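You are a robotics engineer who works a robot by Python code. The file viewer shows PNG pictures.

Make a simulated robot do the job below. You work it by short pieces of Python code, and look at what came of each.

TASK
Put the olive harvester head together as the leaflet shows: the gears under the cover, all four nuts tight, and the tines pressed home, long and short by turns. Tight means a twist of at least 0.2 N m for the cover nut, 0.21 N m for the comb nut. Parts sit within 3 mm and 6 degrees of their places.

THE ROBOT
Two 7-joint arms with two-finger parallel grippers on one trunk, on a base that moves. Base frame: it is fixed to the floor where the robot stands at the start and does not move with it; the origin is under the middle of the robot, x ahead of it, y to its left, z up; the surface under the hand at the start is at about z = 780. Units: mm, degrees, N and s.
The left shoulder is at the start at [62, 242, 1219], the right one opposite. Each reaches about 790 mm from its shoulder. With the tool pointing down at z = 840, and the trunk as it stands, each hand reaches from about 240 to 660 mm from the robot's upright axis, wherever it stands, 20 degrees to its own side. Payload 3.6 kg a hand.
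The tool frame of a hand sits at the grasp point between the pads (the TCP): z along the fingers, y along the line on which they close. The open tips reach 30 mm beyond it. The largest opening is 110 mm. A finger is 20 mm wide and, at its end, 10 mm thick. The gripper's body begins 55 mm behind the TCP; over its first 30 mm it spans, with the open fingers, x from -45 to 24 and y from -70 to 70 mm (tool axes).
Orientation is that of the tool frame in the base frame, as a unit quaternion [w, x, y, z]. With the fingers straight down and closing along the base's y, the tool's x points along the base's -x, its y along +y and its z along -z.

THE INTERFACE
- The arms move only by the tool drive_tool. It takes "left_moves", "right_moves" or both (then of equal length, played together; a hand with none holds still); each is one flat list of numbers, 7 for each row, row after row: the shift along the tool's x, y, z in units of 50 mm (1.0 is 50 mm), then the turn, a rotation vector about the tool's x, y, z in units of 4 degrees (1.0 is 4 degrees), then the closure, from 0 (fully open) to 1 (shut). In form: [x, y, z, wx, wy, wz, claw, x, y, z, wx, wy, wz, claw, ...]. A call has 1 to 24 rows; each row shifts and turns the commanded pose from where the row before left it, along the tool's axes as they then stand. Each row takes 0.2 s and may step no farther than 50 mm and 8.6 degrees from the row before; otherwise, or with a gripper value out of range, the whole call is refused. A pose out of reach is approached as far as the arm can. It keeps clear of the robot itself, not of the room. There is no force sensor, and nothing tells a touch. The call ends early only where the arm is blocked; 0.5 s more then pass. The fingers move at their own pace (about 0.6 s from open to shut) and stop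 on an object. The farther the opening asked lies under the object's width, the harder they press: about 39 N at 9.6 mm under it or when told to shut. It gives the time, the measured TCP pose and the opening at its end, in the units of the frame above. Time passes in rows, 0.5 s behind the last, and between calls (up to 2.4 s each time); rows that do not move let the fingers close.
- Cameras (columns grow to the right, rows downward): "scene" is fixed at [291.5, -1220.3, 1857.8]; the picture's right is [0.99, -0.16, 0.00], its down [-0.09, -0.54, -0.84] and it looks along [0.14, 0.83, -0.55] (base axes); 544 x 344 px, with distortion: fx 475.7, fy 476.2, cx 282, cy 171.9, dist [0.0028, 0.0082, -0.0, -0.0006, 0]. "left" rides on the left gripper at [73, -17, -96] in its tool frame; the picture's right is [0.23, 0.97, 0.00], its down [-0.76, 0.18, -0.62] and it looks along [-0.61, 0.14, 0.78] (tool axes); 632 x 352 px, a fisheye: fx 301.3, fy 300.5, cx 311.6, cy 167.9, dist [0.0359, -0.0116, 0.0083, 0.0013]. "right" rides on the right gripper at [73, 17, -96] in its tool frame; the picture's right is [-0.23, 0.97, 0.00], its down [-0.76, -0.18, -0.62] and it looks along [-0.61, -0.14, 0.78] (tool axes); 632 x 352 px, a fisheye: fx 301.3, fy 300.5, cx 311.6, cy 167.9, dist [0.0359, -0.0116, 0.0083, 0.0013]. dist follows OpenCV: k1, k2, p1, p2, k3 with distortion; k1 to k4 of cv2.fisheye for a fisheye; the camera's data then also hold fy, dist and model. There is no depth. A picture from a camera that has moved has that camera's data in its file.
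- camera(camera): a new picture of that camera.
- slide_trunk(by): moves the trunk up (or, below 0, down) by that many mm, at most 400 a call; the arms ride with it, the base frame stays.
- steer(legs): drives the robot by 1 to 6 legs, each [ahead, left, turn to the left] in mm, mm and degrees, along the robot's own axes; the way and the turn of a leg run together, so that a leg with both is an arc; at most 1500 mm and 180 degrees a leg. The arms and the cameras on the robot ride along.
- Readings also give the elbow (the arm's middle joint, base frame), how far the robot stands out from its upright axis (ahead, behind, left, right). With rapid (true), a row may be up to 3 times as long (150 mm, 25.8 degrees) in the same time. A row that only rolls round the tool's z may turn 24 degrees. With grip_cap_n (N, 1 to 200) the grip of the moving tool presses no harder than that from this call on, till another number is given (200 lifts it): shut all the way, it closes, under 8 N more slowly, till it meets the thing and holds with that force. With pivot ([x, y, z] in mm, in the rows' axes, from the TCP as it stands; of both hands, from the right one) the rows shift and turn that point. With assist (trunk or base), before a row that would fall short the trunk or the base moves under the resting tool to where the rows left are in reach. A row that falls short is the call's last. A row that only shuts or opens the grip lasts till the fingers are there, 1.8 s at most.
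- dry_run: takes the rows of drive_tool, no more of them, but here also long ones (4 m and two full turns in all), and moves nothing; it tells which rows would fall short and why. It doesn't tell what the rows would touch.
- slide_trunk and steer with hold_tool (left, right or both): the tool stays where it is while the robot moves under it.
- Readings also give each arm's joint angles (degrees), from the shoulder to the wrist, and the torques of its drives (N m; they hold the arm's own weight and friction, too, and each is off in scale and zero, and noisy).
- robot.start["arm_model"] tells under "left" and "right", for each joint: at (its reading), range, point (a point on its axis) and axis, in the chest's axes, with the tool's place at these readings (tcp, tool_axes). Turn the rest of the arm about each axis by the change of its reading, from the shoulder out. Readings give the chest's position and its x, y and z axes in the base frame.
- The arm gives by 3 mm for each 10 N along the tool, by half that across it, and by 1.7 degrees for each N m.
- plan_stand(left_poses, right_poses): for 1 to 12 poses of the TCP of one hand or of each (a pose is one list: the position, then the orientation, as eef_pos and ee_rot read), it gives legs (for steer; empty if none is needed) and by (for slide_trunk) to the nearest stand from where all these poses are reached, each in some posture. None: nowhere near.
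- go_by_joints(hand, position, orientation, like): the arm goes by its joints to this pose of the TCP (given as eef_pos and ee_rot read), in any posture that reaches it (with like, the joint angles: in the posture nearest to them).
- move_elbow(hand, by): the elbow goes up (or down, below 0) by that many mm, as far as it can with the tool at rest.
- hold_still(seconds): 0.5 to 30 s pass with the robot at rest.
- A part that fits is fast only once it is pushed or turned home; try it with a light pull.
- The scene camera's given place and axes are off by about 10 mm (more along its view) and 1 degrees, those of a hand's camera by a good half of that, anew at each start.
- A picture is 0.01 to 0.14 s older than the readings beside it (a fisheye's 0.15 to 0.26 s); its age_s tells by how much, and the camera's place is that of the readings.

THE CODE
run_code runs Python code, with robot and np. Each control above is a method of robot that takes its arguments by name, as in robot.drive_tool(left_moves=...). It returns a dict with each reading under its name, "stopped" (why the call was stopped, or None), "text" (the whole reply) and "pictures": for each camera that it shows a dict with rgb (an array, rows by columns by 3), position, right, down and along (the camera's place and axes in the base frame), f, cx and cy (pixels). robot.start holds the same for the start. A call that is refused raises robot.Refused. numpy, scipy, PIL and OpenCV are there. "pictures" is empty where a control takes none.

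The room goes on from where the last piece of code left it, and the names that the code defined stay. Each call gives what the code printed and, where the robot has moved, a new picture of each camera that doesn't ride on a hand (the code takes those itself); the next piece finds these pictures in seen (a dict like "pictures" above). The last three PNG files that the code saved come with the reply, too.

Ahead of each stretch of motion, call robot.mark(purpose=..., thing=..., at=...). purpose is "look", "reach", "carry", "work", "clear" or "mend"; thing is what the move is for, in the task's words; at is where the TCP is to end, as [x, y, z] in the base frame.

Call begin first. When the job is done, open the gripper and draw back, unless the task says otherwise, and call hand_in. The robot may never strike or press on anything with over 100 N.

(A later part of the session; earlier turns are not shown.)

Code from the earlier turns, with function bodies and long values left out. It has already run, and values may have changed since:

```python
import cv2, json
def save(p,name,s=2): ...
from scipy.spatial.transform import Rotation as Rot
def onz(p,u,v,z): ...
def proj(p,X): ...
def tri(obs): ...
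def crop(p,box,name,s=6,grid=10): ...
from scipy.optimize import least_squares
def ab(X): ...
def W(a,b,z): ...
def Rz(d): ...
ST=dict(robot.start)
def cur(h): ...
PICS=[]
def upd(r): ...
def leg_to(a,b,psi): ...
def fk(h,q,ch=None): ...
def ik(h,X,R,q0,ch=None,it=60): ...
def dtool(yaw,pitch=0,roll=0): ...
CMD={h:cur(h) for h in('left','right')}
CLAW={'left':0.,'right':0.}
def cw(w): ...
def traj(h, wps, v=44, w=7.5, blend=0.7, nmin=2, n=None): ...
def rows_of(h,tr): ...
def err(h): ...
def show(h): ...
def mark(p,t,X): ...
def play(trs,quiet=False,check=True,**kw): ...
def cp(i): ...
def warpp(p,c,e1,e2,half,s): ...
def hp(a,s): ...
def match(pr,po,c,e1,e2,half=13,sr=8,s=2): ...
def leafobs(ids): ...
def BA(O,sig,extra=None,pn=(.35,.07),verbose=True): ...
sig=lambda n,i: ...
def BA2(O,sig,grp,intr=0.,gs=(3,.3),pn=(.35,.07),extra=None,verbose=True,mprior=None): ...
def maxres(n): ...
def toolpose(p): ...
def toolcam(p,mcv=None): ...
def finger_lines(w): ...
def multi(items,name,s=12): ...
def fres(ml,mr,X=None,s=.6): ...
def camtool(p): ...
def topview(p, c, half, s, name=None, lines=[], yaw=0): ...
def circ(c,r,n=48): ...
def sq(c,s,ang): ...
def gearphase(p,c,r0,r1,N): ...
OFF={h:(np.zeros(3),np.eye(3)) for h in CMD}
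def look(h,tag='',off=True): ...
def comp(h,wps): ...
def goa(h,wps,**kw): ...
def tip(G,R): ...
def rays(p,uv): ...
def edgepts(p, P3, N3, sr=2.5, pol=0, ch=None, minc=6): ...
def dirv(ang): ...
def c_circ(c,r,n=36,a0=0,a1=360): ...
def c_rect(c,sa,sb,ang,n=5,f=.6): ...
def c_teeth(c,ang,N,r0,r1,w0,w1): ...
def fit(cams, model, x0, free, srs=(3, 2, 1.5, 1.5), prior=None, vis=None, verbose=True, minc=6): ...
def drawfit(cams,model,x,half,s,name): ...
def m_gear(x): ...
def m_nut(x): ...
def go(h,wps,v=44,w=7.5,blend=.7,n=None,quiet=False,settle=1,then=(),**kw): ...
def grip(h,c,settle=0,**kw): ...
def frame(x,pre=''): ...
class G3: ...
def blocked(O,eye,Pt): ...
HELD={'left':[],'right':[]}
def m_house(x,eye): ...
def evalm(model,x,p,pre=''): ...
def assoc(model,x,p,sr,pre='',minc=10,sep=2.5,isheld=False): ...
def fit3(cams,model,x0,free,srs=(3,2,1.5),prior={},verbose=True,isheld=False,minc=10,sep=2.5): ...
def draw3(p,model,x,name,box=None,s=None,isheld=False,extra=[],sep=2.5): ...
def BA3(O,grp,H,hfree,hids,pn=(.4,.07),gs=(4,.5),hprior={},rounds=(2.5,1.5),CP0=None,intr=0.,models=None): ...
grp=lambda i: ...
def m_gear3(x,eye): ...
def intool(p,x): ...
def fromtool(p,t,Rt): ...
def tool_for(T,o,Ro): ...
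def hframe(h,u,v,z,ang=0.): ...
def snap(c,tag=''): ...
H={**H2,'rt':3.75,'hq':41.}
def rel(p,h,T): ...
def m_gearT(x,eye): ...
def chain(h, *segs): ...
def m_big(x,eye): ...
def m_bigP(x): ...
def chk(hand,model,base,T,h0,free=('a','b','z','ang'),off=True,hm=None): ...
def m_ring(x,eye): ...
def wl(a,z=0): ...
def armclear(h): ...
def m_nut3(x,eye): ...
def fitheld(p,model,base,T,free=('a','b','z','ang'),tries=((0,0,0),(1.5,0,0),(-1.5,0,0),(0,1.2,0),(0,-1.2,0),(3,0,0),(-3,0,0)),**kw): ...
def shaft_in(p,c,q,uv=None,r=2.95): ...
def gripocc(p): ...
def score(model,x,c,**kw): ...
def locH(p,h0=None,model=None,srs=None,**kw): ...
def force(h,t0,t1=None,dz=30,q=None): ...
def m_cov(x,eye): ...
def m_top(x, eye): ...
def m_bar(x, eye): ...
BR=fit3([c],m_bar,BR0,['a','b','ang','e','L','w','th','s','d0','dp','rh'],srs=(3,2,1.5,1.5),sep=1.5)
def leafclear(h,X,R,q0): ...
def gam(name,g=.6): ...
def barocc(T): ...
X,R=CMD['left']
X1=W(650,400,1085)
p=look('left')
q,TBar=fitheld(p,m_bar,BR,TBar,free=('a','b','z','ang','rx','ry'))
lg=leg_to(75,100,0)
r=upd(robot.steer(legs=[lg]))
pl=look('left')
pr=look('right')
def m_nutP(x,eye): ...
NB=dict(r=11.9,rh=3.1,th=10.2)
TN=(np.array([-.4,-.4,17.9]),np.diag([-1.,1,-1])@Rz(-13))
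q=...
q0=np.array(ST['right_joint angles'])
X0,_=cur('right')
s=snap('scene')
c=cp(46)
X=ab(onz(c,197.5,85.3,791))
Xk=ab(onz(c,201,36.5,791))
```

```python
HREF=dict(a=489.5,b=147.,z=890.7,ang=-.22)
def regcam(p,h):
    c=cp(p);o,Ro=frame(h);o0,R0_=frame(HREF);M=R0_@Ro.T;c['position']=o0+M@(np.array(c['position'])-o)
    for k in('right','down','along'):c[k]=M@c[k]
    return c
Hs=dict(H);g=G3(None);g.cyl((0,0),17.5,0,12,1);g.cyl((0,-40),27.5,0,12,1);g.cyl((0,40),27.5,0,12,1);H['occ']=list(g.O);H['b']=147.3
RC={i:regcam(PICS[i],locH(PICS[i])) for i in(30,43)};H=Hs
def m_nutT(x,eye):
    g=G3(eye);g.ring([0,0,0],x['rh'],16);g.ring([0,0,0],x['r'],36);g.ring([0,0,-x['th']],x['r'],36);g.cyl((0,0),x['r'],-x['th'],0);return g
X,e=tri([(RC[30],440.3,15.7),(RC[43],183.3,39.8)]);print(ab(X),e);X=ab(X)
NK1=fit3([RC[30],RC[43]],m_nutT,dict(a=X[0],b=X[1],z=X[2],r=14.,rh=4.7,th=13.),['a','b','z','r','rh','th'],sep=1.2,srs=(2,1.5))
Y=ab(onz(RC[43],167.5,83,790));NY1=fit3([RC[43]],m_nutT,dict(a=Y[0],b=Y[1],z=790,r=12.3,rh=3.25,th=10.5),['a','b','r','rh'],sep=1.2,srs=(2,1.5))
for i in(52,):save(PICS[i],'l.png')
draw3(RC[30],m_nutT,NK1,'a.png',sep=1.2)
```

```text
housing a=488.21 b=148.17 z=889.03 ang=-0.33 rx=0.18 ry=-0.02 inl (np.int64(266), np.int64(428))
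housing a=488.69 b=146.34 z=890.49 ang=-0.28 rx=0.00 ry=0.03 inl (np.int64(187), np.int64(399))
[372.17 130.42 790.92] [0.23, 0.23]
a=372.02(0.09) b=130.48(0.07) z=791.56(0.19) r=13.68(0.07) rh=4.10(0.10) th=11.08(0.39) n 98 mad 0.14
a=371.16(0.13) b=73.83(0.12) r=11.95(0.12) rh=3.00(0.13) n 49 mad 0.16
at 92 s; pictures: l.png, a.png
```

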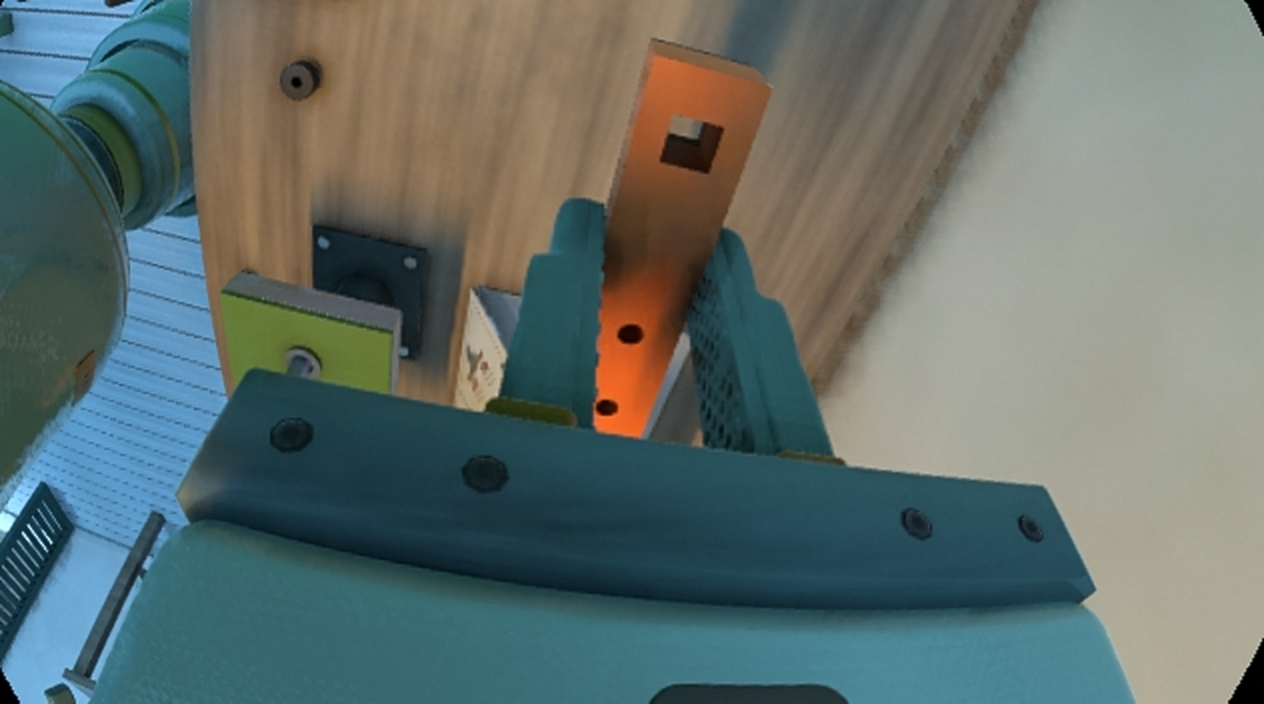

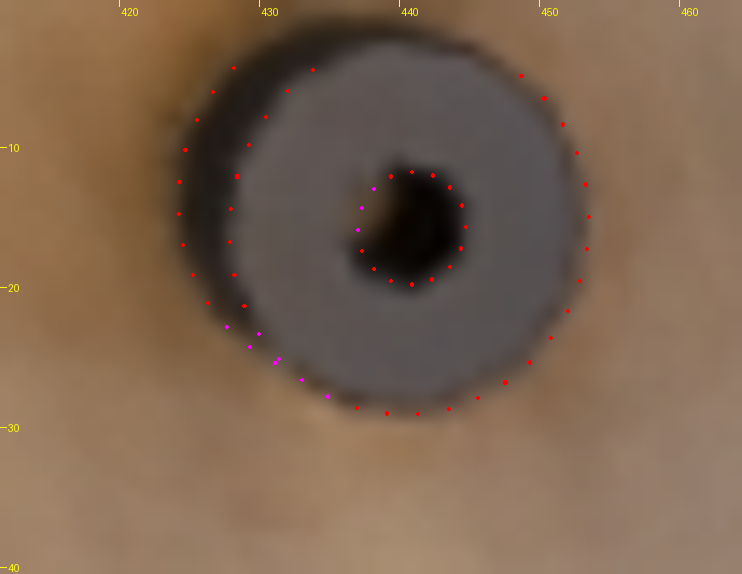

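```python
TN=(np.array([-.6,-.35,18.3]),np.diag([-1.,1,-1])@Rz(-14))
H.update(a=489.5,b=147.,z=890.7,ang=-.22)
def yaw_of(R): return np.degrees(np.arctan2(-R[1,0],-R[0,0]))-24.5
def at_yaw(T,o,yaw): R=dtool(yaw);return o-R@T[0],R
o,_=hframe(H,47.1,0,68);X1,R1=at_yaw(TN,o,262)
X,R=CMD['right']
mark('carry','cover nut',X1)
tr=chain('right',('m',[(X+(X1-X)*.33+[0,0,22],dtool(87)),(X+(X1-X)*.72+[0,0,32],dtool(175)),(X1+[0,0,14],dtool(255)),(X1,R1,None,12)],dict(v=44,w=20,blend=.6)),('s',2))
print(len(tr),robot.dry_run(right_moves=sum(rows_of('right',tr),[]))['text'])
play({'right':tr},rapid=True)
p=look('right');c=cp(p);T0=list(ST['right_joint torques'])
h=locH(p,model=m_top);rel(p,h,TN);draw3(c,m_top,h,'a.png',sep=1.5)
```

```text
18 every row is in reach
right t 95.9 ab [535.99 145.97 975.9 ] yaw -98.1 err [-1.04 -1.39 -1.1 ] [ 0.2   0.11 -0.08] w 22.4 
   q [70.4, -1.1, -65.4, 81.7, 111.6, -138.4, -137.7] tq [19.21, -4.09, 6.07, 2.35, 0.02, 0.15, 0.13] elb [ 423.54 -112.36 1090.1 ] chest z 1219.8
   roll room [[360.0, -40.0]]
pic 56 right act [535.41 143.91 974.51] off [-1.62 -3.45 -2.49] [ 0.21  0.14 -0.2 ] rd-cam [0.59 2.06 1.39]
housing a=487.48 b=144.40 z=889.09 ang=-0.19 rx=0.02 ry=-0.06 inl (np.int64(100), np.int64(257))
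part in housing [47.53 -0.79 67.07] ang -112.00 tilt [ 0.2  -0.19]
at 96 s; pictures: scene, a.png
```

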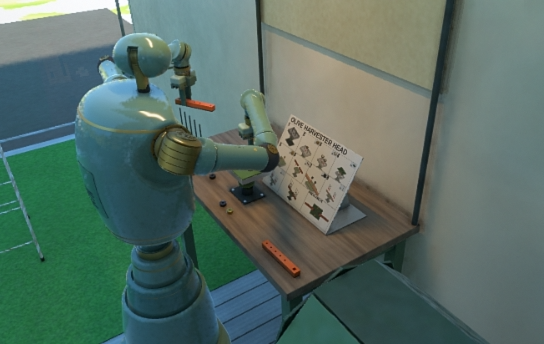

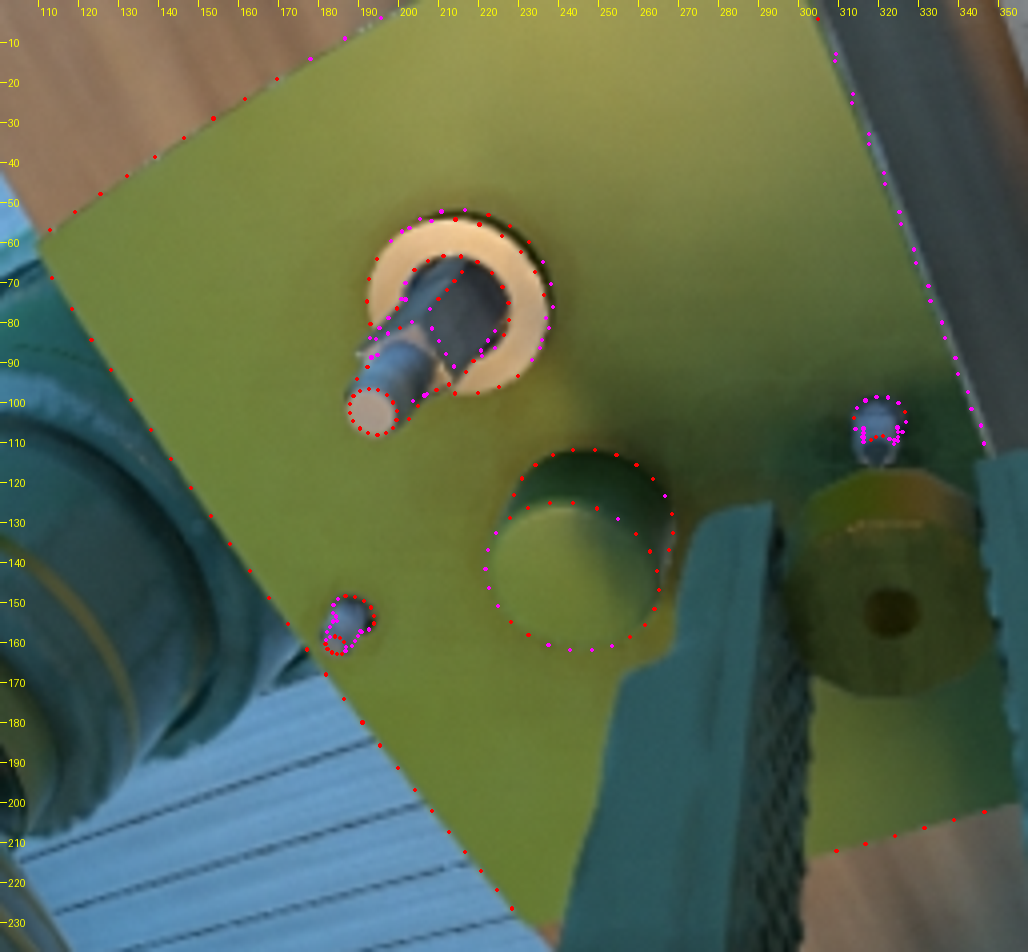

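```python
def fitmulti(ps,model,x0,shared,srs=(2,1.5,1.5),sep=1.5,tilt=.08,prior={}):
    per=['a','b','z','ang','rx','ry'];xs=[dict(x) for x in x0];cs=[cp(p) for p in ps]
    for sr in srs:
        M=[assoc(model,x,c,sr,sep=sep) for x,c in zip(xs,cs)]
        def un(v): return [{**x,**dict(zip(shared,v[:len(shared)])),**dict(zip(per,v[len(shared)+6*k:len(shared)+6*k+6]))} for k,x in enumerate(xs)]
        def res(v):
            ys=un(v);return np.concatenate([((proj(c,evalm(model,y,c)[0][m[0]])-m[1])*m[2]).sum(1)/.3 for y,c,m in zip(ys,cs,M)]+[np.array([y['rx']/tilt,y['ry']/tilt]) for y in ys]+[np.array([(ys[0][k]-x0[0][k])/prior.get(k,2) for k in shared])])
        o=least_squares(res,[xs[0][k] for k in shared]+[x.get(k,0) for x in xs for k in per],loss='cauchy',x_scale='jac');xs=un(o.x)
    sd=np.sqrt(np.diag(np.linalg.pinv(o.jac.T@o.jac)));print(' '.join(f'{k}={xs[0][k]:.2f}({s:.2f})' for k,s in zip(shared,sd)),'mad %.2f'%(np.median(np.abs(o.fun))*.3))
    for x in xs: print('  ',' '.join(f'{k}={x[k]:.2f}' for k in per))
    return xs
h49=locH(PICS[49],model=m_top)
xs=fitmulti([PICS[49],p],m_top,[h49,h],['cu','cv','ca','zc','hq','hs','rt','rs','rs2'])
H.update({k:float(xs[0][k]) for k in('cu','cv','ca','zc','hq','hs')});h=xs[1];rel(p,h,TN)
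o,Ro=frame(h);print('stud by pick',Ro.T@(onz(c,319.7,112.3,o[2]+H['hs'])-o))
draw3(c,m_top,h,'a.png',sep=1.5,box=(290,85,355,135))
```

```text
housing a=488.79 b=145.26 z=890.85 ang=-0.11 rx=0.15 ry=-0.03 inl (np.int64(127), np.int64(295))
cu=0.52(0.07) cv=-0.07(0.08) ca=0.22(0.08) zc=19.08(0.16) hq=43.58(0.25) hs=28.34(0.16) rt=3.97(0.11) rs=2.40(2.00) rs2=1.81(0.07) mad 0.14
   a=488.32 b=145.35 z=891.22 ang=-0.32 rx=0.04 ry=0.04
   a=486.91 b=144.41 z=889.29 ang=-0.43 rx=-0.02 ry=0.15
part in housing [47.86 -0.64 67.05] ang -111.77 tilt [-0.01 -0.23]
stud by pick [46.86 -0.01 28.47]
at 96 s; pictures: a.png
```

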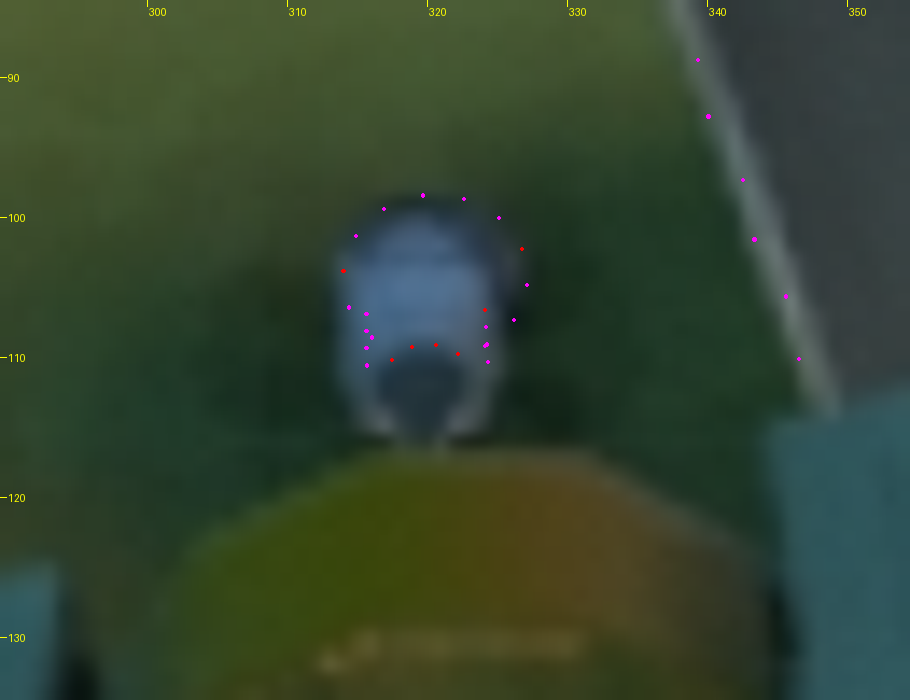

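```python
H['rs']=2.95
def shift_to(hand,p,h,T,target):
    # commanded pose that brings the held part's origin to target (housing frame), orientation unchanged
    X,R=camtool(p);o,Ro=frame(h);d=o+Ro@np.array(target,float)-(X+R@T[0]);return CMD[hand][0]+d,CMD[hand][1]
X1,R1=shift_to('right',p,h,TN,(47.0,0,45))
mark('carry','cover nut',X1)
go('right',[(X1,R1)],v=9,settle=1);force('right',T0)
p=look('right');c=cp(p);T0=list(ST['right_joint torques'])
def locT(p,h0,model=None):
    c=cp(p);model=model or m_top;best=None
    for d in((0,0,0),(1.5,0,0),(-1.5,0,0),(0,1.5,0),(0,-1.5,0),(0,0,2),(0,0,-2)):
        x={**H,'a':h0['a']+d[0],'b':h0['b']+d[1],'z':h0['z']+d[2],'ang':h0['ang'],'rx':0.,'ry':0.}
        x=fit3([c],model,x,['a','b','z','ang'],srs=(3,2,1.5),sep=1.5,verbose=False)
        x=fit3([c],model,x,['a','b','z','ang','rx','ry'],srs=(1.5,),sep=1.5,prior={'rx':.07,'ry':.07},verbose=False);s=score(model,x,c)
        if best is None or s[0]>best[0][0]:best=(s,x)
    x=best[1];print('housing',' '.join(f'{k}={x[k]:.2f}' for k in('a','b','z','ang','rx','ry')),'inl',int(best[0][0]),int(best[0][1]));return x
h=locT(p,h);rel(p,h,TN);draw3(c,m_top,h,'a.png',sep=1.5)
```

```text
right t 97.0 ab [534.76 147.85 954.7 ] yaw -98.1 err [-1.36 -0.15 -0.25] [ 0.05  0.16 -0.08] w 22.4 
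   q [67.3, -1.5, -65.0, 80.7, 106.7, -136.5, -140.7] tq [19.57, -3.49, 6.07, 2.97, 0.01, 0.21, 0.13] elb [ 415.34 -108.4  1077.  ] chest z 1219.8
   roll room [[360.0, -40.0]]
force on the world (a,b,z) [0.1 0.3 0.8] resid [ 0.02  0.82 -0.22  0.46 -0.01  0.02  0.  ]
pic 57 right act [535.27 146.01 954.08] off [-0.86 -2.   -0.87] [ 0.04  0.26 -0.23] rd-cam [-0.5   1.85  0.62]
housing a=487.01 b=146.08 z=888.27 ang=-0.34 rx=-0.03 ry=0.19 inl 121 221
part in housing [47.58 -0.35 47.67] ang -111.88 tilt [ 0.07 -0.06]
at 97 s; pictures: scene, a.png
```

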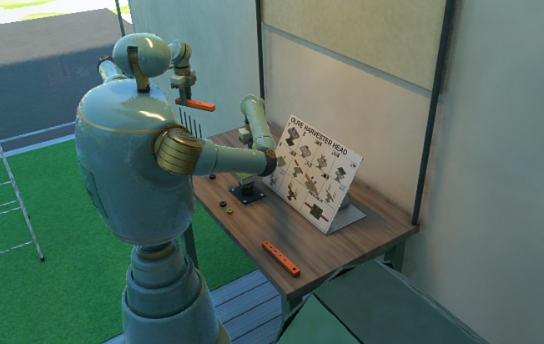

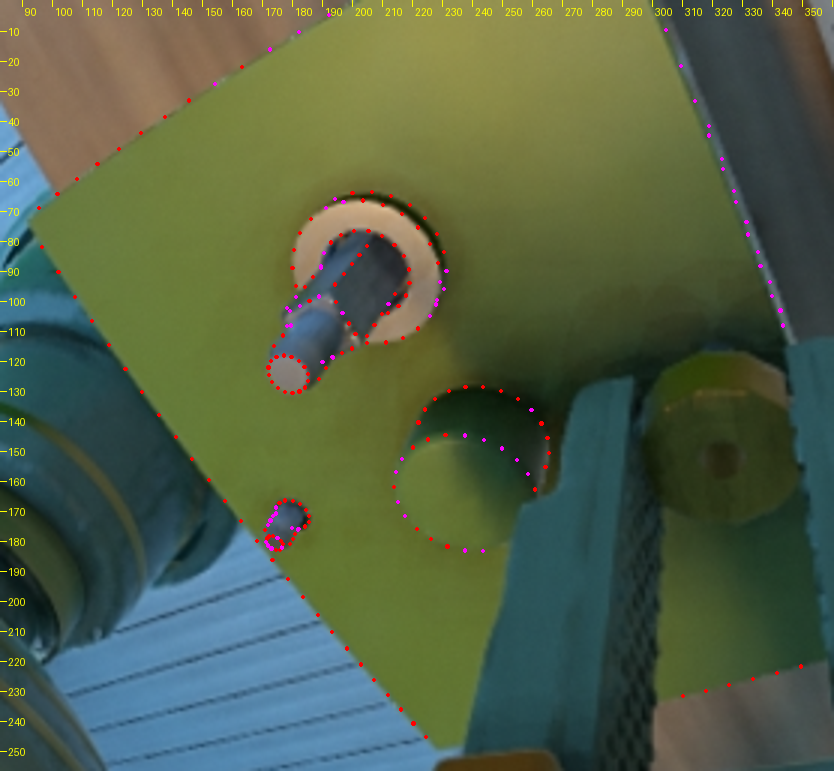

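```python
X1,R1=shift_to('right',p,h,TN,(47.05,0,38.5))
mark('work','cover nut',X1)
X,R=CMD['right']
go('right',[(X1+[0,0,6.5],R1,None,2.5),(X1,R1)],v=3,blend=0,settle=1);force('right',T0)
p=look('right',off=False);c=cp(p);h=locT(p,h);rel(p,h,TN);crop(p,(280,100,365,185),'a.png',10);gam('a.png',.7)
```

```text
right t 98.3 ab [536.18 148.3  951.7 ] yaw -98.1 err [ 0.62 -0.04  5.91] [ 0.26  0.01 -0.08] w 22.4 
   q [66.9, -1.8, -64.8, 80.3, 105.6, -136.0, -141.6] tq [12.09, -2.43, 2.15, 0.58, 0.07, 0.28, 0.17] elb [ 412.77 -105.36 1071.8 ] chest z 1220.3
   roll room [[360.0, -30.0]]
force on the world (a,b,z) [ -0.1   0.7 -16.8] resid [-0.79 -1.02  0.11  0.32 -0.02 -0.04  0.04]
pic 58 right act [535.12 146.57 951.85] off [-0.44 -1.78  6.07] [ 0.2  0.  -0.1] rd-cam [ 1.05  1.74 -0.15]
housing a=486.72 b=145.53 z=890.91 ang=-0.26 rx=-0.03 ry=0.16 inl 122 217
part in housing [47.85  0.75 42.78] ang -111.85 tilt [-0.16 -0.23]
at 98 s; pictures: scene, a.png
```

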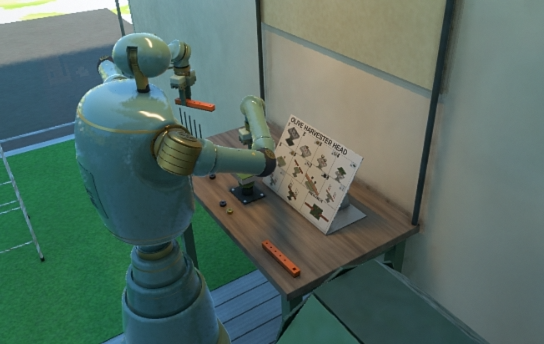

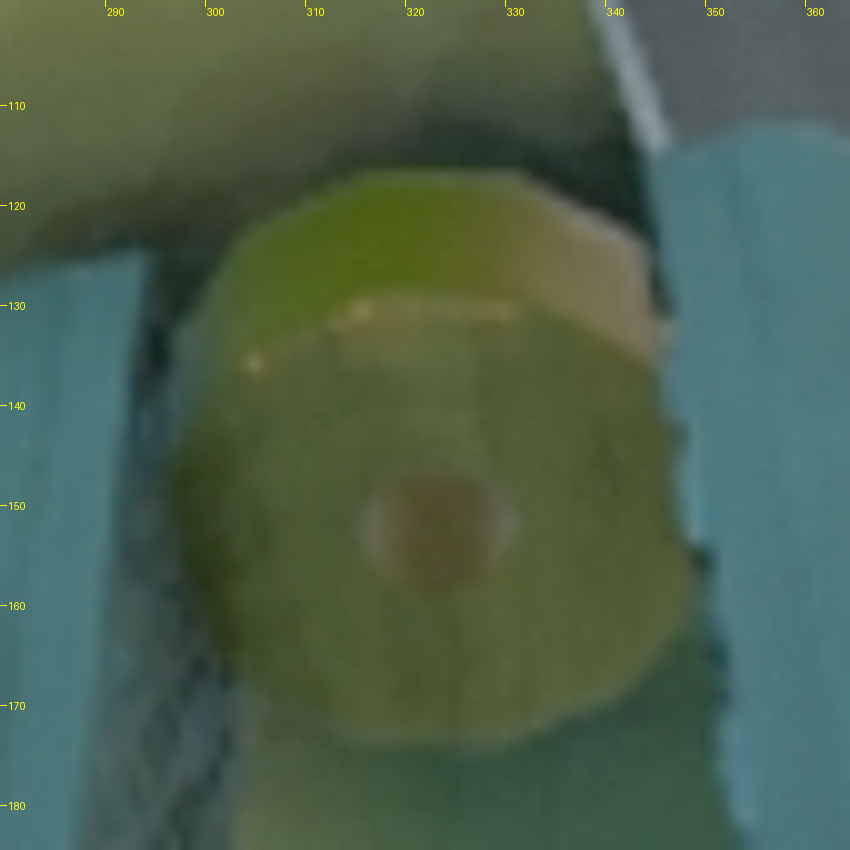

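```python
X,R=CMD['right'];X1=X+W(-.8,-.7,4.2)
mark('work','cover nut',X1)
go('right',[(X1,R)],n=2,settle=1);force('right',T0)
p=look('right',off=False);c=cp(p);h=locT(p,h);rel(p,h,TN)
```

```text
right t 99.2 ab [536.03 146.06 949.9 ] yaw -98.1 err [ 1.27 -1.58 -0.09] [ 0.2   0.11 -0.15] w 21.8 
   q [66.7, -1.5, -65.0, 80.6, 105.7, -136.0, -141.4] tq [18.99, -3.6, 5.73, 2.46, -0.01, 0.19, 0.11] elb [ 414.16 -107.86 1073.9 ] chest z 1219.9
   roll room [[360.0, -30.0]]
force on the world (a,b,z) [ 0.1  0.  -1.7] resid [ 0.04 -0.38  0.05 -0.21  0.   -0.01 -0.02]
pic 59 right act [536.05 145.26 949.37] off [ 1.29 -2.39 -0.62] [ 0.13  0.26 -0.23] rd-cam [-0.02  0.8   0.53]
housing a=487.89 b=144.69 z=889.26 ang=-0.35 rx=-0.09 ry=0.31 inl 121 217
part in housing [47.42  0.3  42.07] ang -111.87 tilt [-0.05 -0.21]
at 99 s; pictures: scene
```

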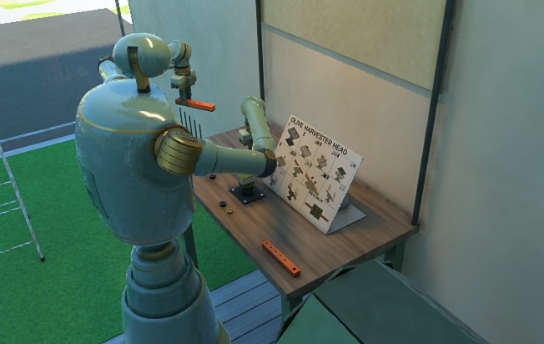

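```python
NB=dict(r=12.14,rh=3.25,th=10.5)
q=fit3([c],m_nutP,{**NB,**fromtool(c,*TN)},['a','b','ang','r','th'],sep=0,isheld=True,srs=(3,2,1.5),minc=5);print(intool(c,q)[0],np.degrees(Rot.from_matrix(intool(c,q)[1]@TN[1].T).as_rotvec()))
draw3(c,m_nutP,q,'a.png',sep=0,isheld=True);gam('a.png',.7)
```

```text
a=535.51(0.08) b=144.58(0.05) ang=-112.08(1.42) r=12.30(0.05) th=10.93(0.18) n 45 mad 0.17
[-0.78 -0.35 18.3 ] [ 0.   -0.   -0.15]
at 99 s; pictures: a.png
```

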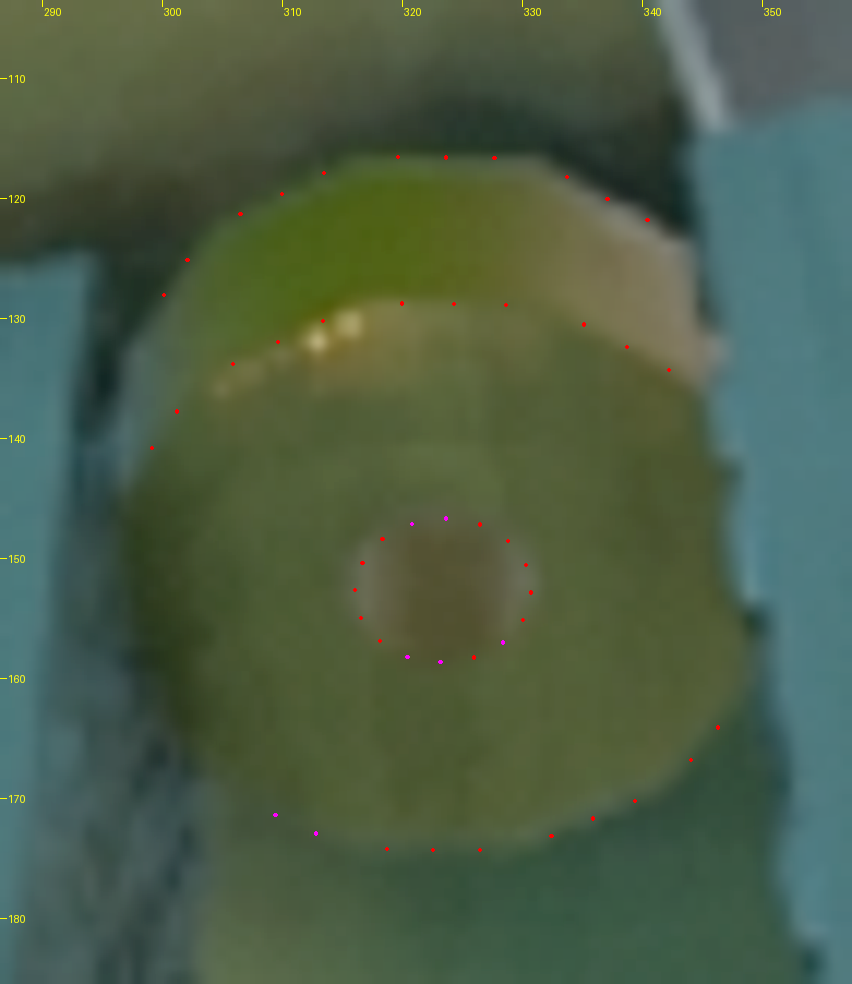

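```python
def turn_tr(hand,deg,dz=0.,step=18.,piv=(0,0),claw=None,start=None):
    X,R=start or CMD[hand];n=max(2,int(np.ceil(abs(deg)/step+.8)));vel=np.minimum(1,np.minimum(np.arange(n)+1,n-np.arange(n))*.6);f=np.cumsum(vel)/vel.sum()
    pv=X+R@np.array([piv[0],piv[1],0.]);tr=[]
    for k in f:
        Rk=R@Rz(deg*k);tr.append((pv-Rk@np.array([piv[0],piv[1],0.])+[0,0,dz*k],Rk,CLAW[hand] if claw is None else claw))
    return tr
X,R=CMD['right']
tr=[(X+[0,0,-1.6],R,1.)];tr+=turn_tr('right',120,-.4,piv=(-.5,0),start=tr[0][:2]);tr+=[tr[-1]]
mark('work','cover nut',tr[-1][0])
play({'right':tr},rapid=True)
p=look('right',off=False);c=cp(p);h=locT(p,h);rel(p,h,TN)
q=fit3([c],m_nutP,{**NB,**fromtool(c,*TN)},['a','b','ang','r','th'],sep=0,isheld=True,srs=(3,2,1.5),minc=5);print(intool(c,q)[0],np.degrees(Rot.from_matrix(intool(c,q)[1]@TN[1].T).as_rotvec()))
draw3(c,m_top,h,'a.png',sep=1.5)
```

```text
right t 101.5 ab [535.45 148.64 947.2 ] yaw 141.6 err [ 0.36  1.79 -0.79] [ 0.22  0.14 -0.39] w 21.5 
   q [76.2, 1.7, -78.2, 80.5, 108.4, -119.2, -26.4] tq [22.4, -0.09, 7.85, 1.05, -0.58, -0.48, 0.21] elb [ 432.68 -122.45 1114.  ] chest z 1221.3
   roll room [[240.0, -150.0]]
pic 60 right act [535.18 147.44 946.85] off [ 0.09  0.6  -1.14] [ 0.26  0.24 -0.34] rd-cam [0.27 1.2  0.35]
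housing a=487.32 b=145.47 z=891.34 ang=-0.60 rx=0.01 ry=-0.02 inl 44 236
part in housing [47.51  3.2  37.2 ] ang 128.26 tilt [ 0.26 -0.24]
a=534.39(0.04) b=148.56(0.04) ang=120.61(1.36) r=12.19(0.04) th=11.34(0.17) n 47 mad 0.07
[-1.2  -0.38 18.31] [0.04 0.01 7.04]
at 102 s; pictures: scene, a.png
```

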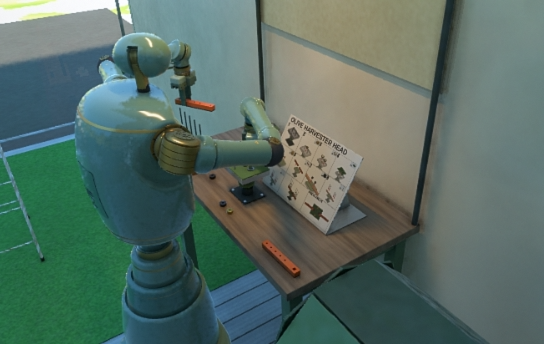

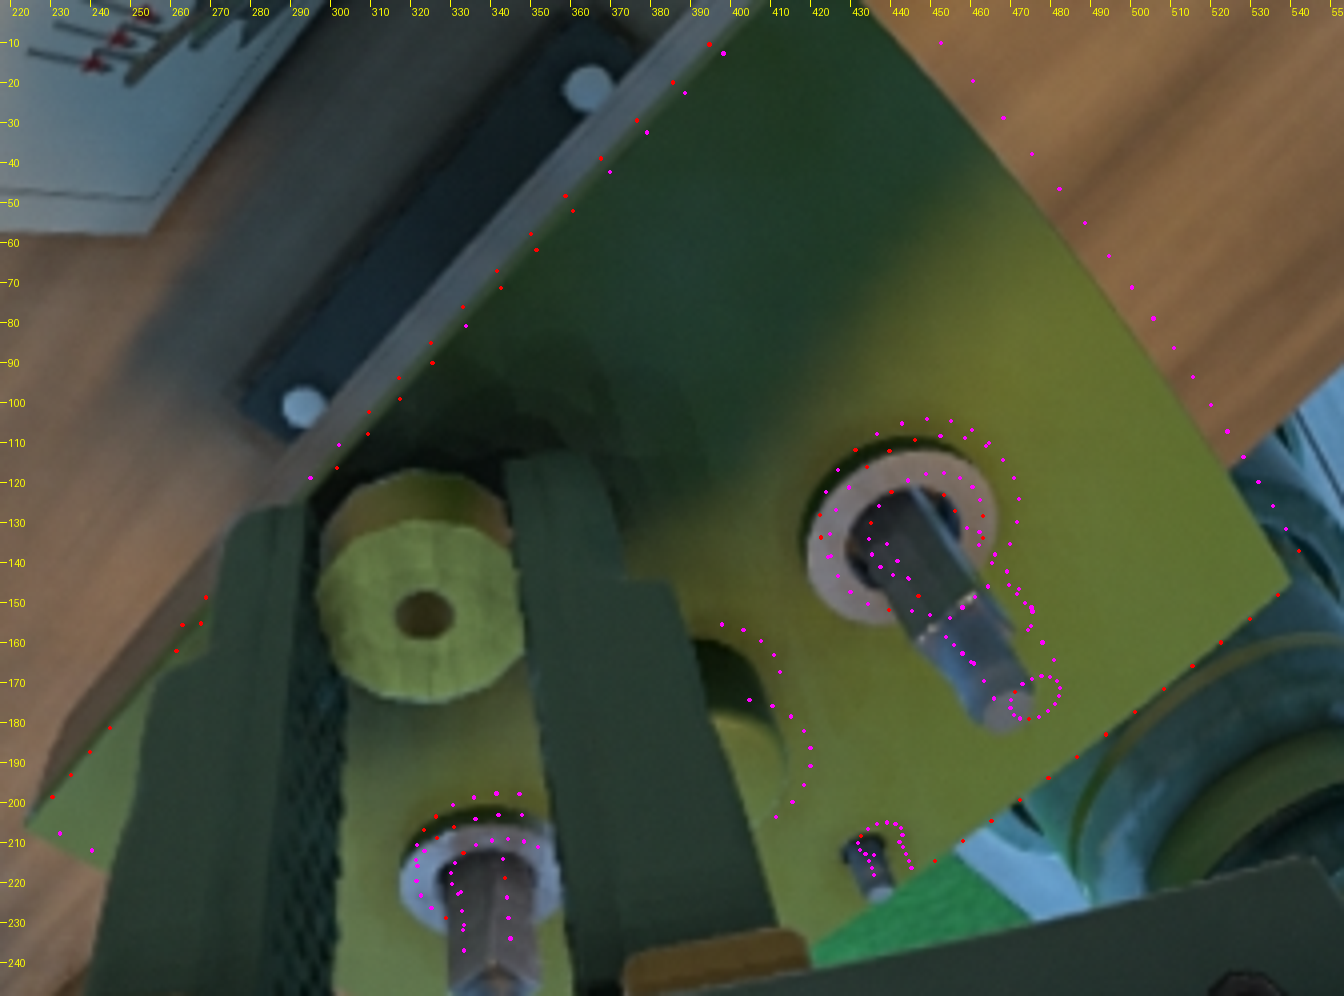

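```python
def locG(p,model=None,rng=5,h0=None):
    c=cp(p);model=model or m_top;hm={**H,**({k:h0[k] for k in('a','b','z')} if h0 else {}),'rx':0.,'ry':0.}
    # coarse search on an edge-strength map
    img=cv2.GaussianBlur(p['rgb'].astype(np.float32),(0,0),1.);gx=cv2.Sobel(img,-1,1,0)/8;gy=cv2.Sobel(img,-1,0,1)/8
    Pw,Tw,idx,g,Pl,eye=evalm(model,hm,c);ok,e,n,vis,uv=assoc(model,hm,c,1.5,sep=0);Pw=Pw[vis];Tw=Tw[vis]
    t=proj(c,Pw+.1*Tw)-proj(c,Pw);t/=np.linalg.norm(t,axis=1)[:,None];n=np.c_[t[:,1],-t[:,0]];cand=[]
    D=np.array([W(da,db,dz) for da in np.arange(-rng,rng+.1,.5) for db in np.arange(-rng,rng+.1,.5) for dz in np.arange(-4,4.1,1.)])
    U=proj(c,Pw[None]+D[:,None]).astype(np.float32)
    G=cv2.remap(gx,U[...,0],U[...,1],cv2.INTER_LINEAR)*n[None,:,0,None]+cv2.remap(gy,U[...,0],U[...,1],cv2.INTER_LINEAR)*n[None,:,1,None]
    sc=np.sqrt(np.minimum(np.linalg.norm(G,axis=2),20)).mean(1);best=None;used=[]
    for k in np.argsort(-sc)[:60]:
        if any(np.linalg.norm(D[k]-u)<1.6 for u in used):continue
        used.append(D[k]);d=ab(D[k]);x={**hm,'a':hm['a']+d[0],'b':hm['b']+d[1],'z':hm['z']+d[2]}
        x=fit3([c],model,x,['a','b','z','ang'],srs=(2,1.5),sep=1.5,verbose=False)
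        x=fit3([c],model,x,['a','b','z','ang','rx','ry'],srs=(1.5,),sep=1.5,prior={'rx':.07,'ry':.07},verbose=False);s=score(model,x,c)
        if best is None or s[0]>best[0][0]:best=(s,x)
        if len(used)>=3:break
    x=best[1];print('housing',' '.join(f'{k}={x[k]:.2f}' for k in('a','b','z','ang','rx','ry')),'inl',int(best[0][0]),int(best[0][1]));return x
H.update(a=487.5,b=146.,z=890.,ang=-.33)
h=locG(p);TN=intool(c,q);rel(p,h,TN);draw3(c,m_top,h,'a.png',sep=1.5)
for i in(56,57,58,59): rel(PICS[i],locG(PICS[i]),(np.array([-.6,-.35,18.3]),TN[1]))
```

```text
housing a=487.39 b=148.82 z=891.11 ang=-0.42 rx=0.09 ry=0.40 inl 146 236
part in housing [46.74  0.14 37.77] ang 121.03 tilt [-0.19 -0.2 ]
housing a=486.92 b=144.41 z=889.30 ang=-0.42 rx=-0.01 ry=0.14 inl 124 253
part in housing [47.85 -0.64 67.03] ang -118.81 tilt [ 0.04 -0.24]
housing a=487.01 b=146.08 z=888.27 ang=-0.34 rx=-0.03 ry=0.19 inl 121 221
part in housing [47.58 -0.35 47.67] ang -118.93 tilt [ 0.11 -0.07]
housing a=486.72 b=145.53 z=890.91 ang=-0.26 rx=-0.03 ry=0.15 inl 122 217
part in housing [47.85  0.75 42.78] ang -118.89 tilt [-0.11 -0.25]
housing a=487.94 b=144.72 z=889.32 ang=-0.35 rx=-0.08 ry=0.28 inl 119 217
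part in housing [47.39  0.27 41.98] ang -118.92 tilt [ 0.02 -0.22]
at 102 s; pictures: a.png
```

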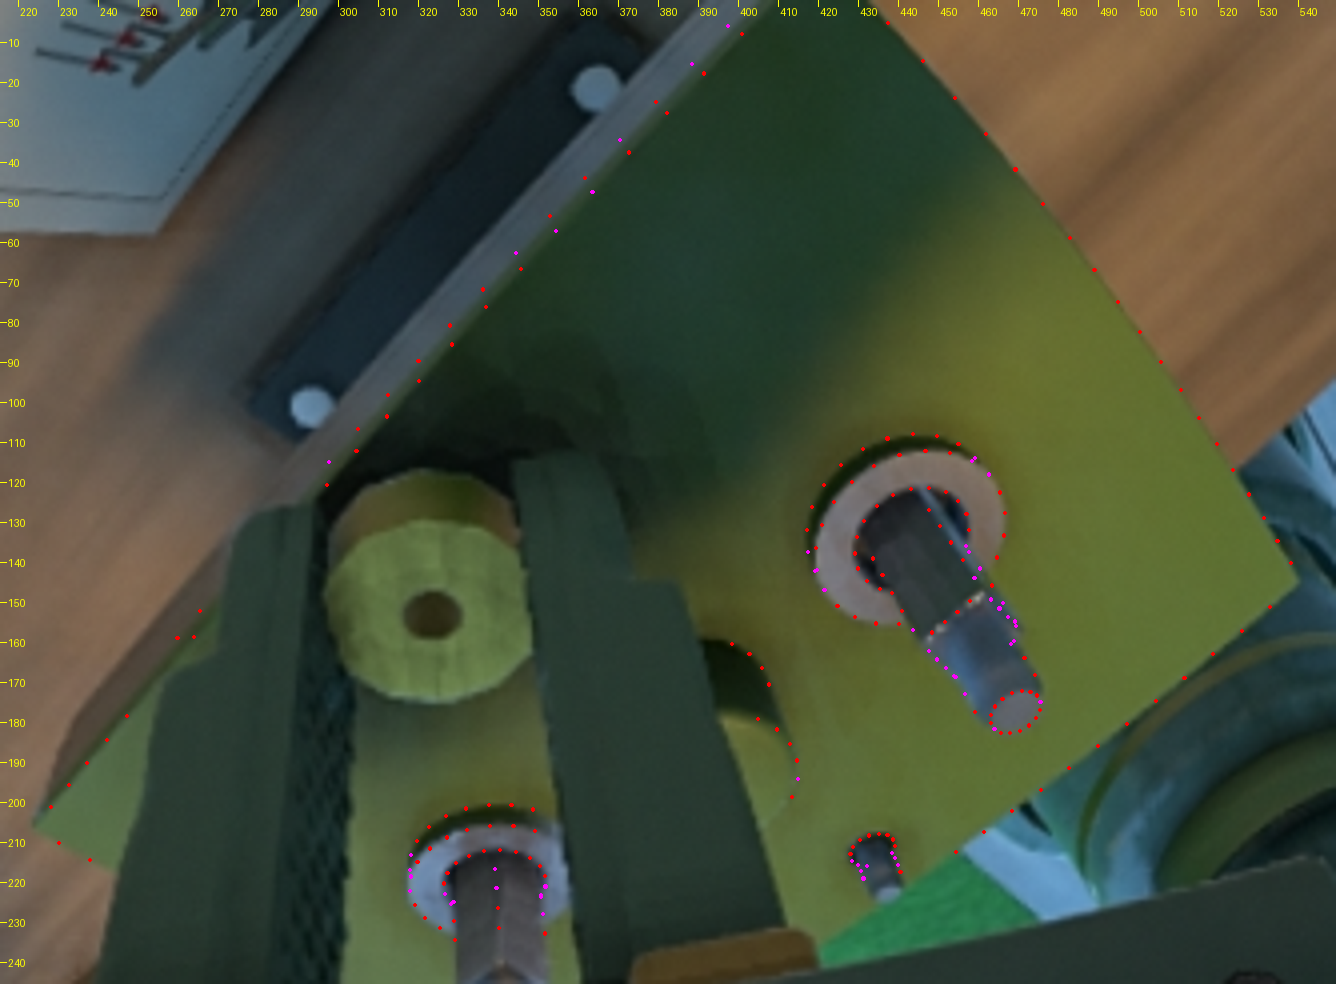

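```python
import inspect
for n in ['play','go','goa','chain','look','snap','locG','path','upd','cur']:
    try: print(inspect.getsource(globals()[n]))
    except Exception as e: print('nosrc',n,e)
print('CMD',ab(CMD['right'][0]),yaw_of(CMD['right'][1]),'cur',ab(cur('right')[0]),'OFF',OFF['right'][0],CLAW,TN[0])
p=look('right',off=False);save(p,'a.png',2)
```

```text
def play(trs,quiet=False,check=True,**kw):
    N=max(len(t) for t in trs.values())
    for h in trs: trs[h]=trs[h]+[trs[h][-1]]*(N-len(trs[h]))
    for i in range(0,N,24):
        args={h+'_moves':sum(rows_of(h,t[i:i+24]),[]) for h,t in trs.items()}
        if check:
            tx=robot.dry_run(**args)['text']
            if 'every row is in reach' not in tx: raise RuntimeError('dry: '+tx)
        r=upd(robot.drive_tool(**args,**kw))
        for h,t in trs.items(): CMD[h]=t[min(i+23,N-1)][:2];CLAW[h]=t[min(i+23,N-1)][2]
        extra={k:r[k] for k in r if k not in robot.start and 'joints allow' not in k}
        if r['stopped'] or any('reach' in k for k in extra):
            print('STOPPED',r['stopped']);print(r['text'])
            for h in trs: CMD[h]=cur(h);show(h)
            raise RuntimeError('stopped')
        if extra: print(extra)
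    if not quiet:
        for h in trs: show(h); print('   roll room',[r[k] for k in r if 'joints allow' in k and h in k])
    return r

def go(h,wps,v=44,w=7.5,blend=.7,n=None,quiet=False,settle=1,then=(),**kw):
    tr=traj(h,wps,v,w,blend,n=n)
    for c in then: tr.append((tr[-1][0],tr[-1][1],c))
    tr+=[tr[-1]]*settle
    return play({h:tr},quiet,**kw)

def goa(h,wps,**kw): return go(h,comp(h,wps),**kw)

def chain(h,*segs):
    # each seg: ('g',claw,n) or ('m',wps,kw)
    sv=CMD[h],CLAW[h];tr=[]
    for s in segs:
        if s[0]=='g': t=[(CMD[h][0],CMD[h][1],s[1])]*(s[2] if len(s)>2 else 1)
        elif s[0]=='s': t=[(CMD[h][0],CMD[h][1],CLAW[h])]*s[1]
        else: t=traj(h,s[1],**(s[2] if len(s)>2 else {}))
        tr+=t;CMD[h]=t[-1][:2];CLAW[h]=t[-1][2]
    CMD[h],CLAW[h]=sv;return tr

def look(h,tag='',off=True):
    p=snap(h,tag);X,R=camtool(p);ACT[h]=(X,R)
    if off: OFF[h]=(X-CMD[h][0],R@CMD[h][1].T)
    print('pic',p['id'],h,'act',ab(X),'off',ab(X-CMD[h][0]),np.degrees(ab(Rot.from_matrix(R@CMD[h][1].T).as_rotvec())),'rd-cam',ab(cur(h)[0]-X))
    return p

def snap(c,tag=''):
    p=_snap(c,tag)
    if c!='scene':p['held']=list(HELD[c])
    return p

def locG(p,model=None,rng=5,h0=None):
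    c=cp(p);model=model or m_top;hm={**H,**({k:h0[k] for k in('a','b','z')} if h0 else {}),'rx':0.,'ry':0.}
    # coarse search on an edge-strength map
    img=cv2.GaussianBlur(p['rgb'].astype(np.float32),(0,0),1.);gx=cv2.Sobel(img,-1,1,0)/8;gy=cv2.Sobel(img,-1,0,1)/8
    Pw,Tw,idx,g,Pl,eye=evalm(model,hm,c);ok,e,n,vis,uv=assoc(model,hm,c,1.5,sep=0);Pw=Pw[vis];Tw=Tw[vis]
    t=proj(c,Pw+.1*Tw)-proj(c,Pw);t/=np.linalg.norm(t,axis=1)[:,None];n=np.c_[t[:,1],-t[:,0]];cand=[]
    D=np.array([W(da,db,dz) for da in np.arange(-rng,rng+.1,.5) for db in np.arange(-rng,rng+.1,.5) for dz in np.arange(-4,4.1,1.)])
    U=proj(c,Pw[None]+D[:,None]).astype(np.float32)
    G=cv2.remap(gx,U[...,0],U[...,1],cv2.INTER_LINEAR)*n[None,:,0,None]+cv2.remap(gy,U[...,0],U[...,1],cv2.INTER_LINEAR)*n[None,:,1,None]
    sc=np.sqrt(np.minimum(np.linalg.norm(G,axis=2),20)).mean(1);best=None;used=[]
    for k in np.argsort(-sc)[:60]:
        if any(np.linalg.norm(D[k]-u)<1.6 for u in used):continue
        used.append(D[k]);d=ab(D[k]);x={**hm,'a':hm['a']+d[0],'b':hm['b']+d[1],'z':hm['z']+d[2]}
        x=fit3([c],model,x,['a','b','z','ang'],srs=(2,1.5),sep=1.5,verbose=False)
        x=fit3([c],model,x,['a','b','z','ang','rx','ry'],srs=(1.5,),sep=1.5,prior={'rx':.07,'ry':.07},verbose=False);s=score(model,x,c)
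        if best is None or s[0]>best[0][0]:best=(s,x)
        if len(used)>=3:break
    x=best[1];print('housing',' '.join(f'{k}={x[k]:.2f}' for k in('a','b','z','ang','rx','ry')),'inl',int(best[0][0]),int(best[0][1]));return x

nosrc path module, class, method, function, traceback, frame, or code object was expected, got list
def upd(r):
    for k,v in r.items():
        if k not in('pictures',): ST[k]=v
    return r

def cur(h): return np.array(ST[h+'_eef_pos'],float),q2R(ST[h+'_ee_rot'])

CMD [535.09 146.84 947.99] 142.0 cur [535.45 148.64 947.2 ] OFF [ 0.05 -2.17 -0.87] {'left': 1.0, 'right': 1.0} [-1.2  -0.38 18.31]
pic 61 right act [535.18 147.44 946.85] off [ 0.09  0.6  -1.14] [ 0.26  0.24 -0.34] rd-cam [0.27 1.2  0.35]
at 102 s; pictures: a.png
```

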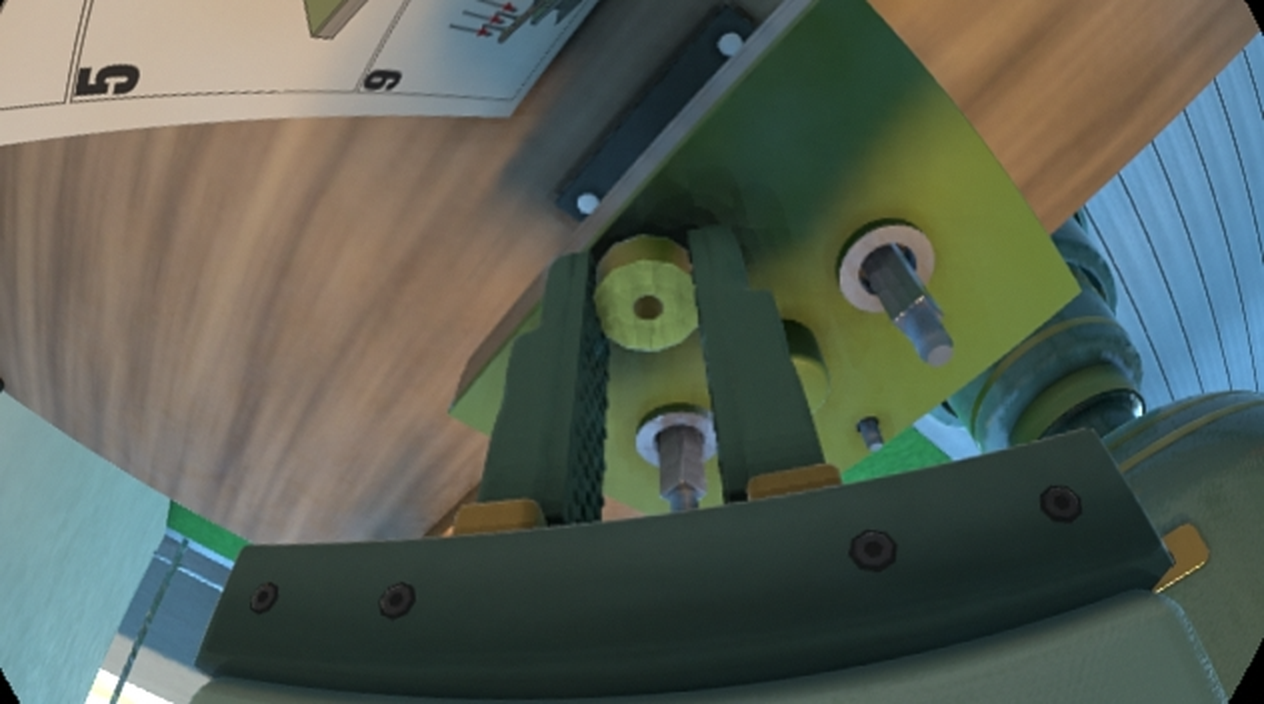

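```python
mark('work','cover nut',CMD['right'][0]+[0,0,-2.7])
r=play({'right':turn_tr('right',90,-2.7,piv=(-1.2,-.38))+[]},rapid=True)
print(ST['right_joint torques'],ST['right_grip_width'],ST['right_joint angles'])
p=look('right',off=False);h=locG(p)
q,T2=fitheld(p,m_nutP,NB,TN);rel(p,h,T2);save(p,'a.png',2)
```

```text
right t 103.1 ab [535.67 148.64 946.9 ] yaw 51.6 err [2.34 1.47 1.61] [ 0.05 -0.22 -0.4 ] w 21.5 
   q [84.3, 2.6, -88.7, 80.9, 111.5, -107.4, 60.3] tq [17.96, -1.74, 5.08, 1.14, 0.47, 0.1, 0.15] elb [ 443.4  -129.32 1153.6 ] chest z 1219.6
   roll room [[150.0, -240.0]]
[17.96, -1.74, 5.08, 1.14, 0.47, 0.1, 0.15] 21.5 [84.3, 2.6, -88.7, 80.9, 111.5, -107.4, 60.3]
pic 62 right act [535.88 147.15 945.57] off [ 2.55 -0.02  0.28] [ 0.18 -0.22 -0.36] rd-cam [-0.21  1.49  1.33]
housing a=493.07 b=149.76 z=892.44 ang=-0.83 rx=0.03 ry=0.05 inl 38 255
held: inliers 31 of 46 in tool [-0.63 -0.29 17.62] turn vs before [0.01 0.   1.37]
part in housing [43.5  -1.59 35.55] ang 30.05 tilt [-0.3  -0.12]
at 103 s; pictures: scene, a.png
```

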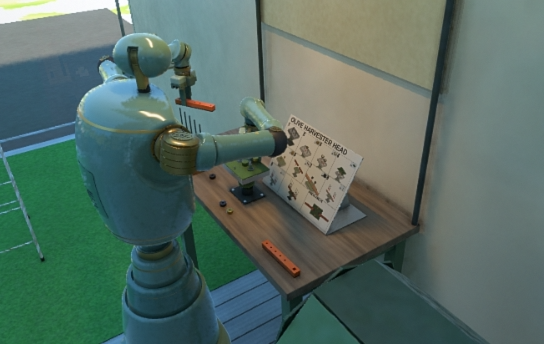

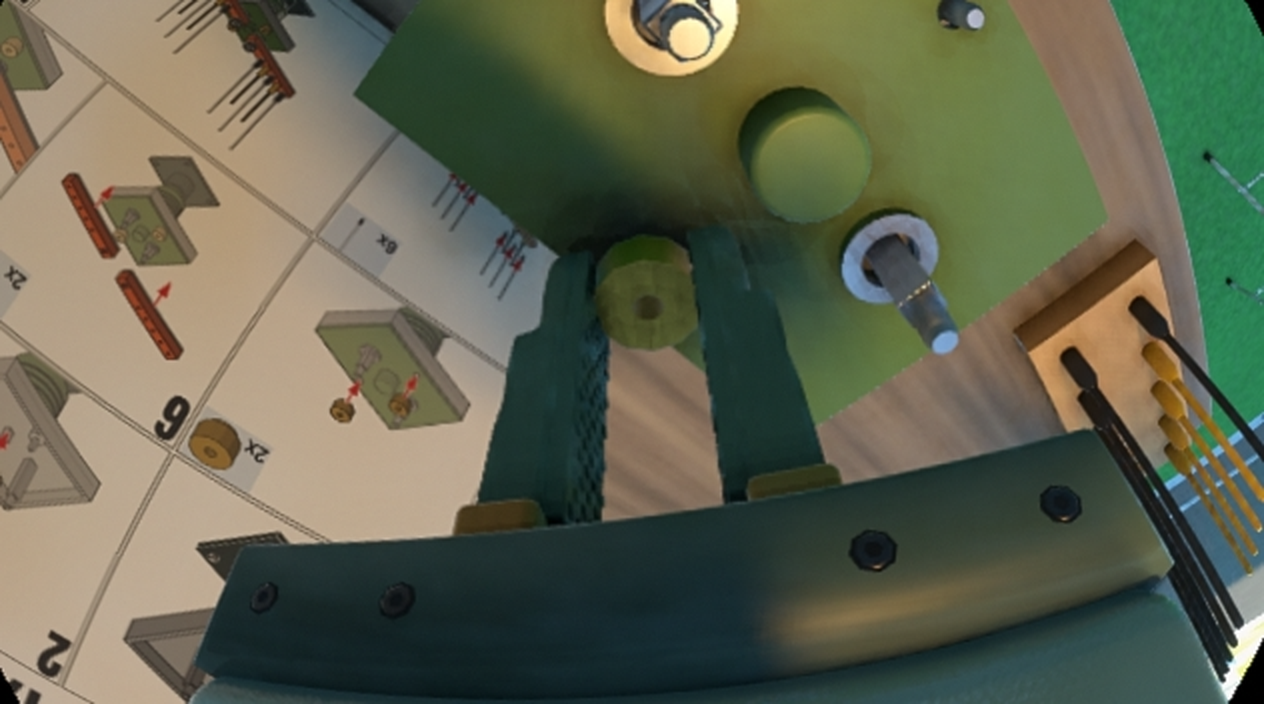

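```python
print({k:(round(v,2) if isinstance(v,float) else v) for k,v in H.items()})
c=cp(p)
draw3(c,m_top,{**H,'rx':0,'ry':0},'a.png',box=(150,0,632,280),s=3)
p61=PICS[61];h61=locG(p61);q,T1=fitheld(p61,m_nutP,NB,TN);rel(p61,h61,T1)
```

```text
{'a': 487.5, 'b': 146.0, 'z': 890.0, 'ang': -0.33, 'U': 59.56, 'V': 79.69, 'tw': 4.08, 'hf': 13.51, 'ds': 40.02, 'ss': 9.34, 'hq': 43.58, 'ht': 56.8, 'rt': 3.9, 'rt2': 2.94, 'db': 47.09, 'rb': 7.98, 'hb': 13.41, 'rs': 2.95, 'rs2': 1.84, 'hs': 28.34, 'sm': 7.51, 'hm': 12.0, 'occ': [], 'zc': 19.08, 'cu': 0.52, 'cv': -0.07, 'ca': 0.22}
housing a=487.39 b=148.82 z=891.11 ang=-0.43 rx=0.10 ry=0.39 inl 151 236
held: inliers 39 of 45 in tool [-0.24 -0.21 16.98] turn vs before [0.01 0.   1.74]
part in housing [47.4  -0.57 39.09] ang 119.30 tilt [-0.19 -0.18]
at 103 s; pictures: a.png
```

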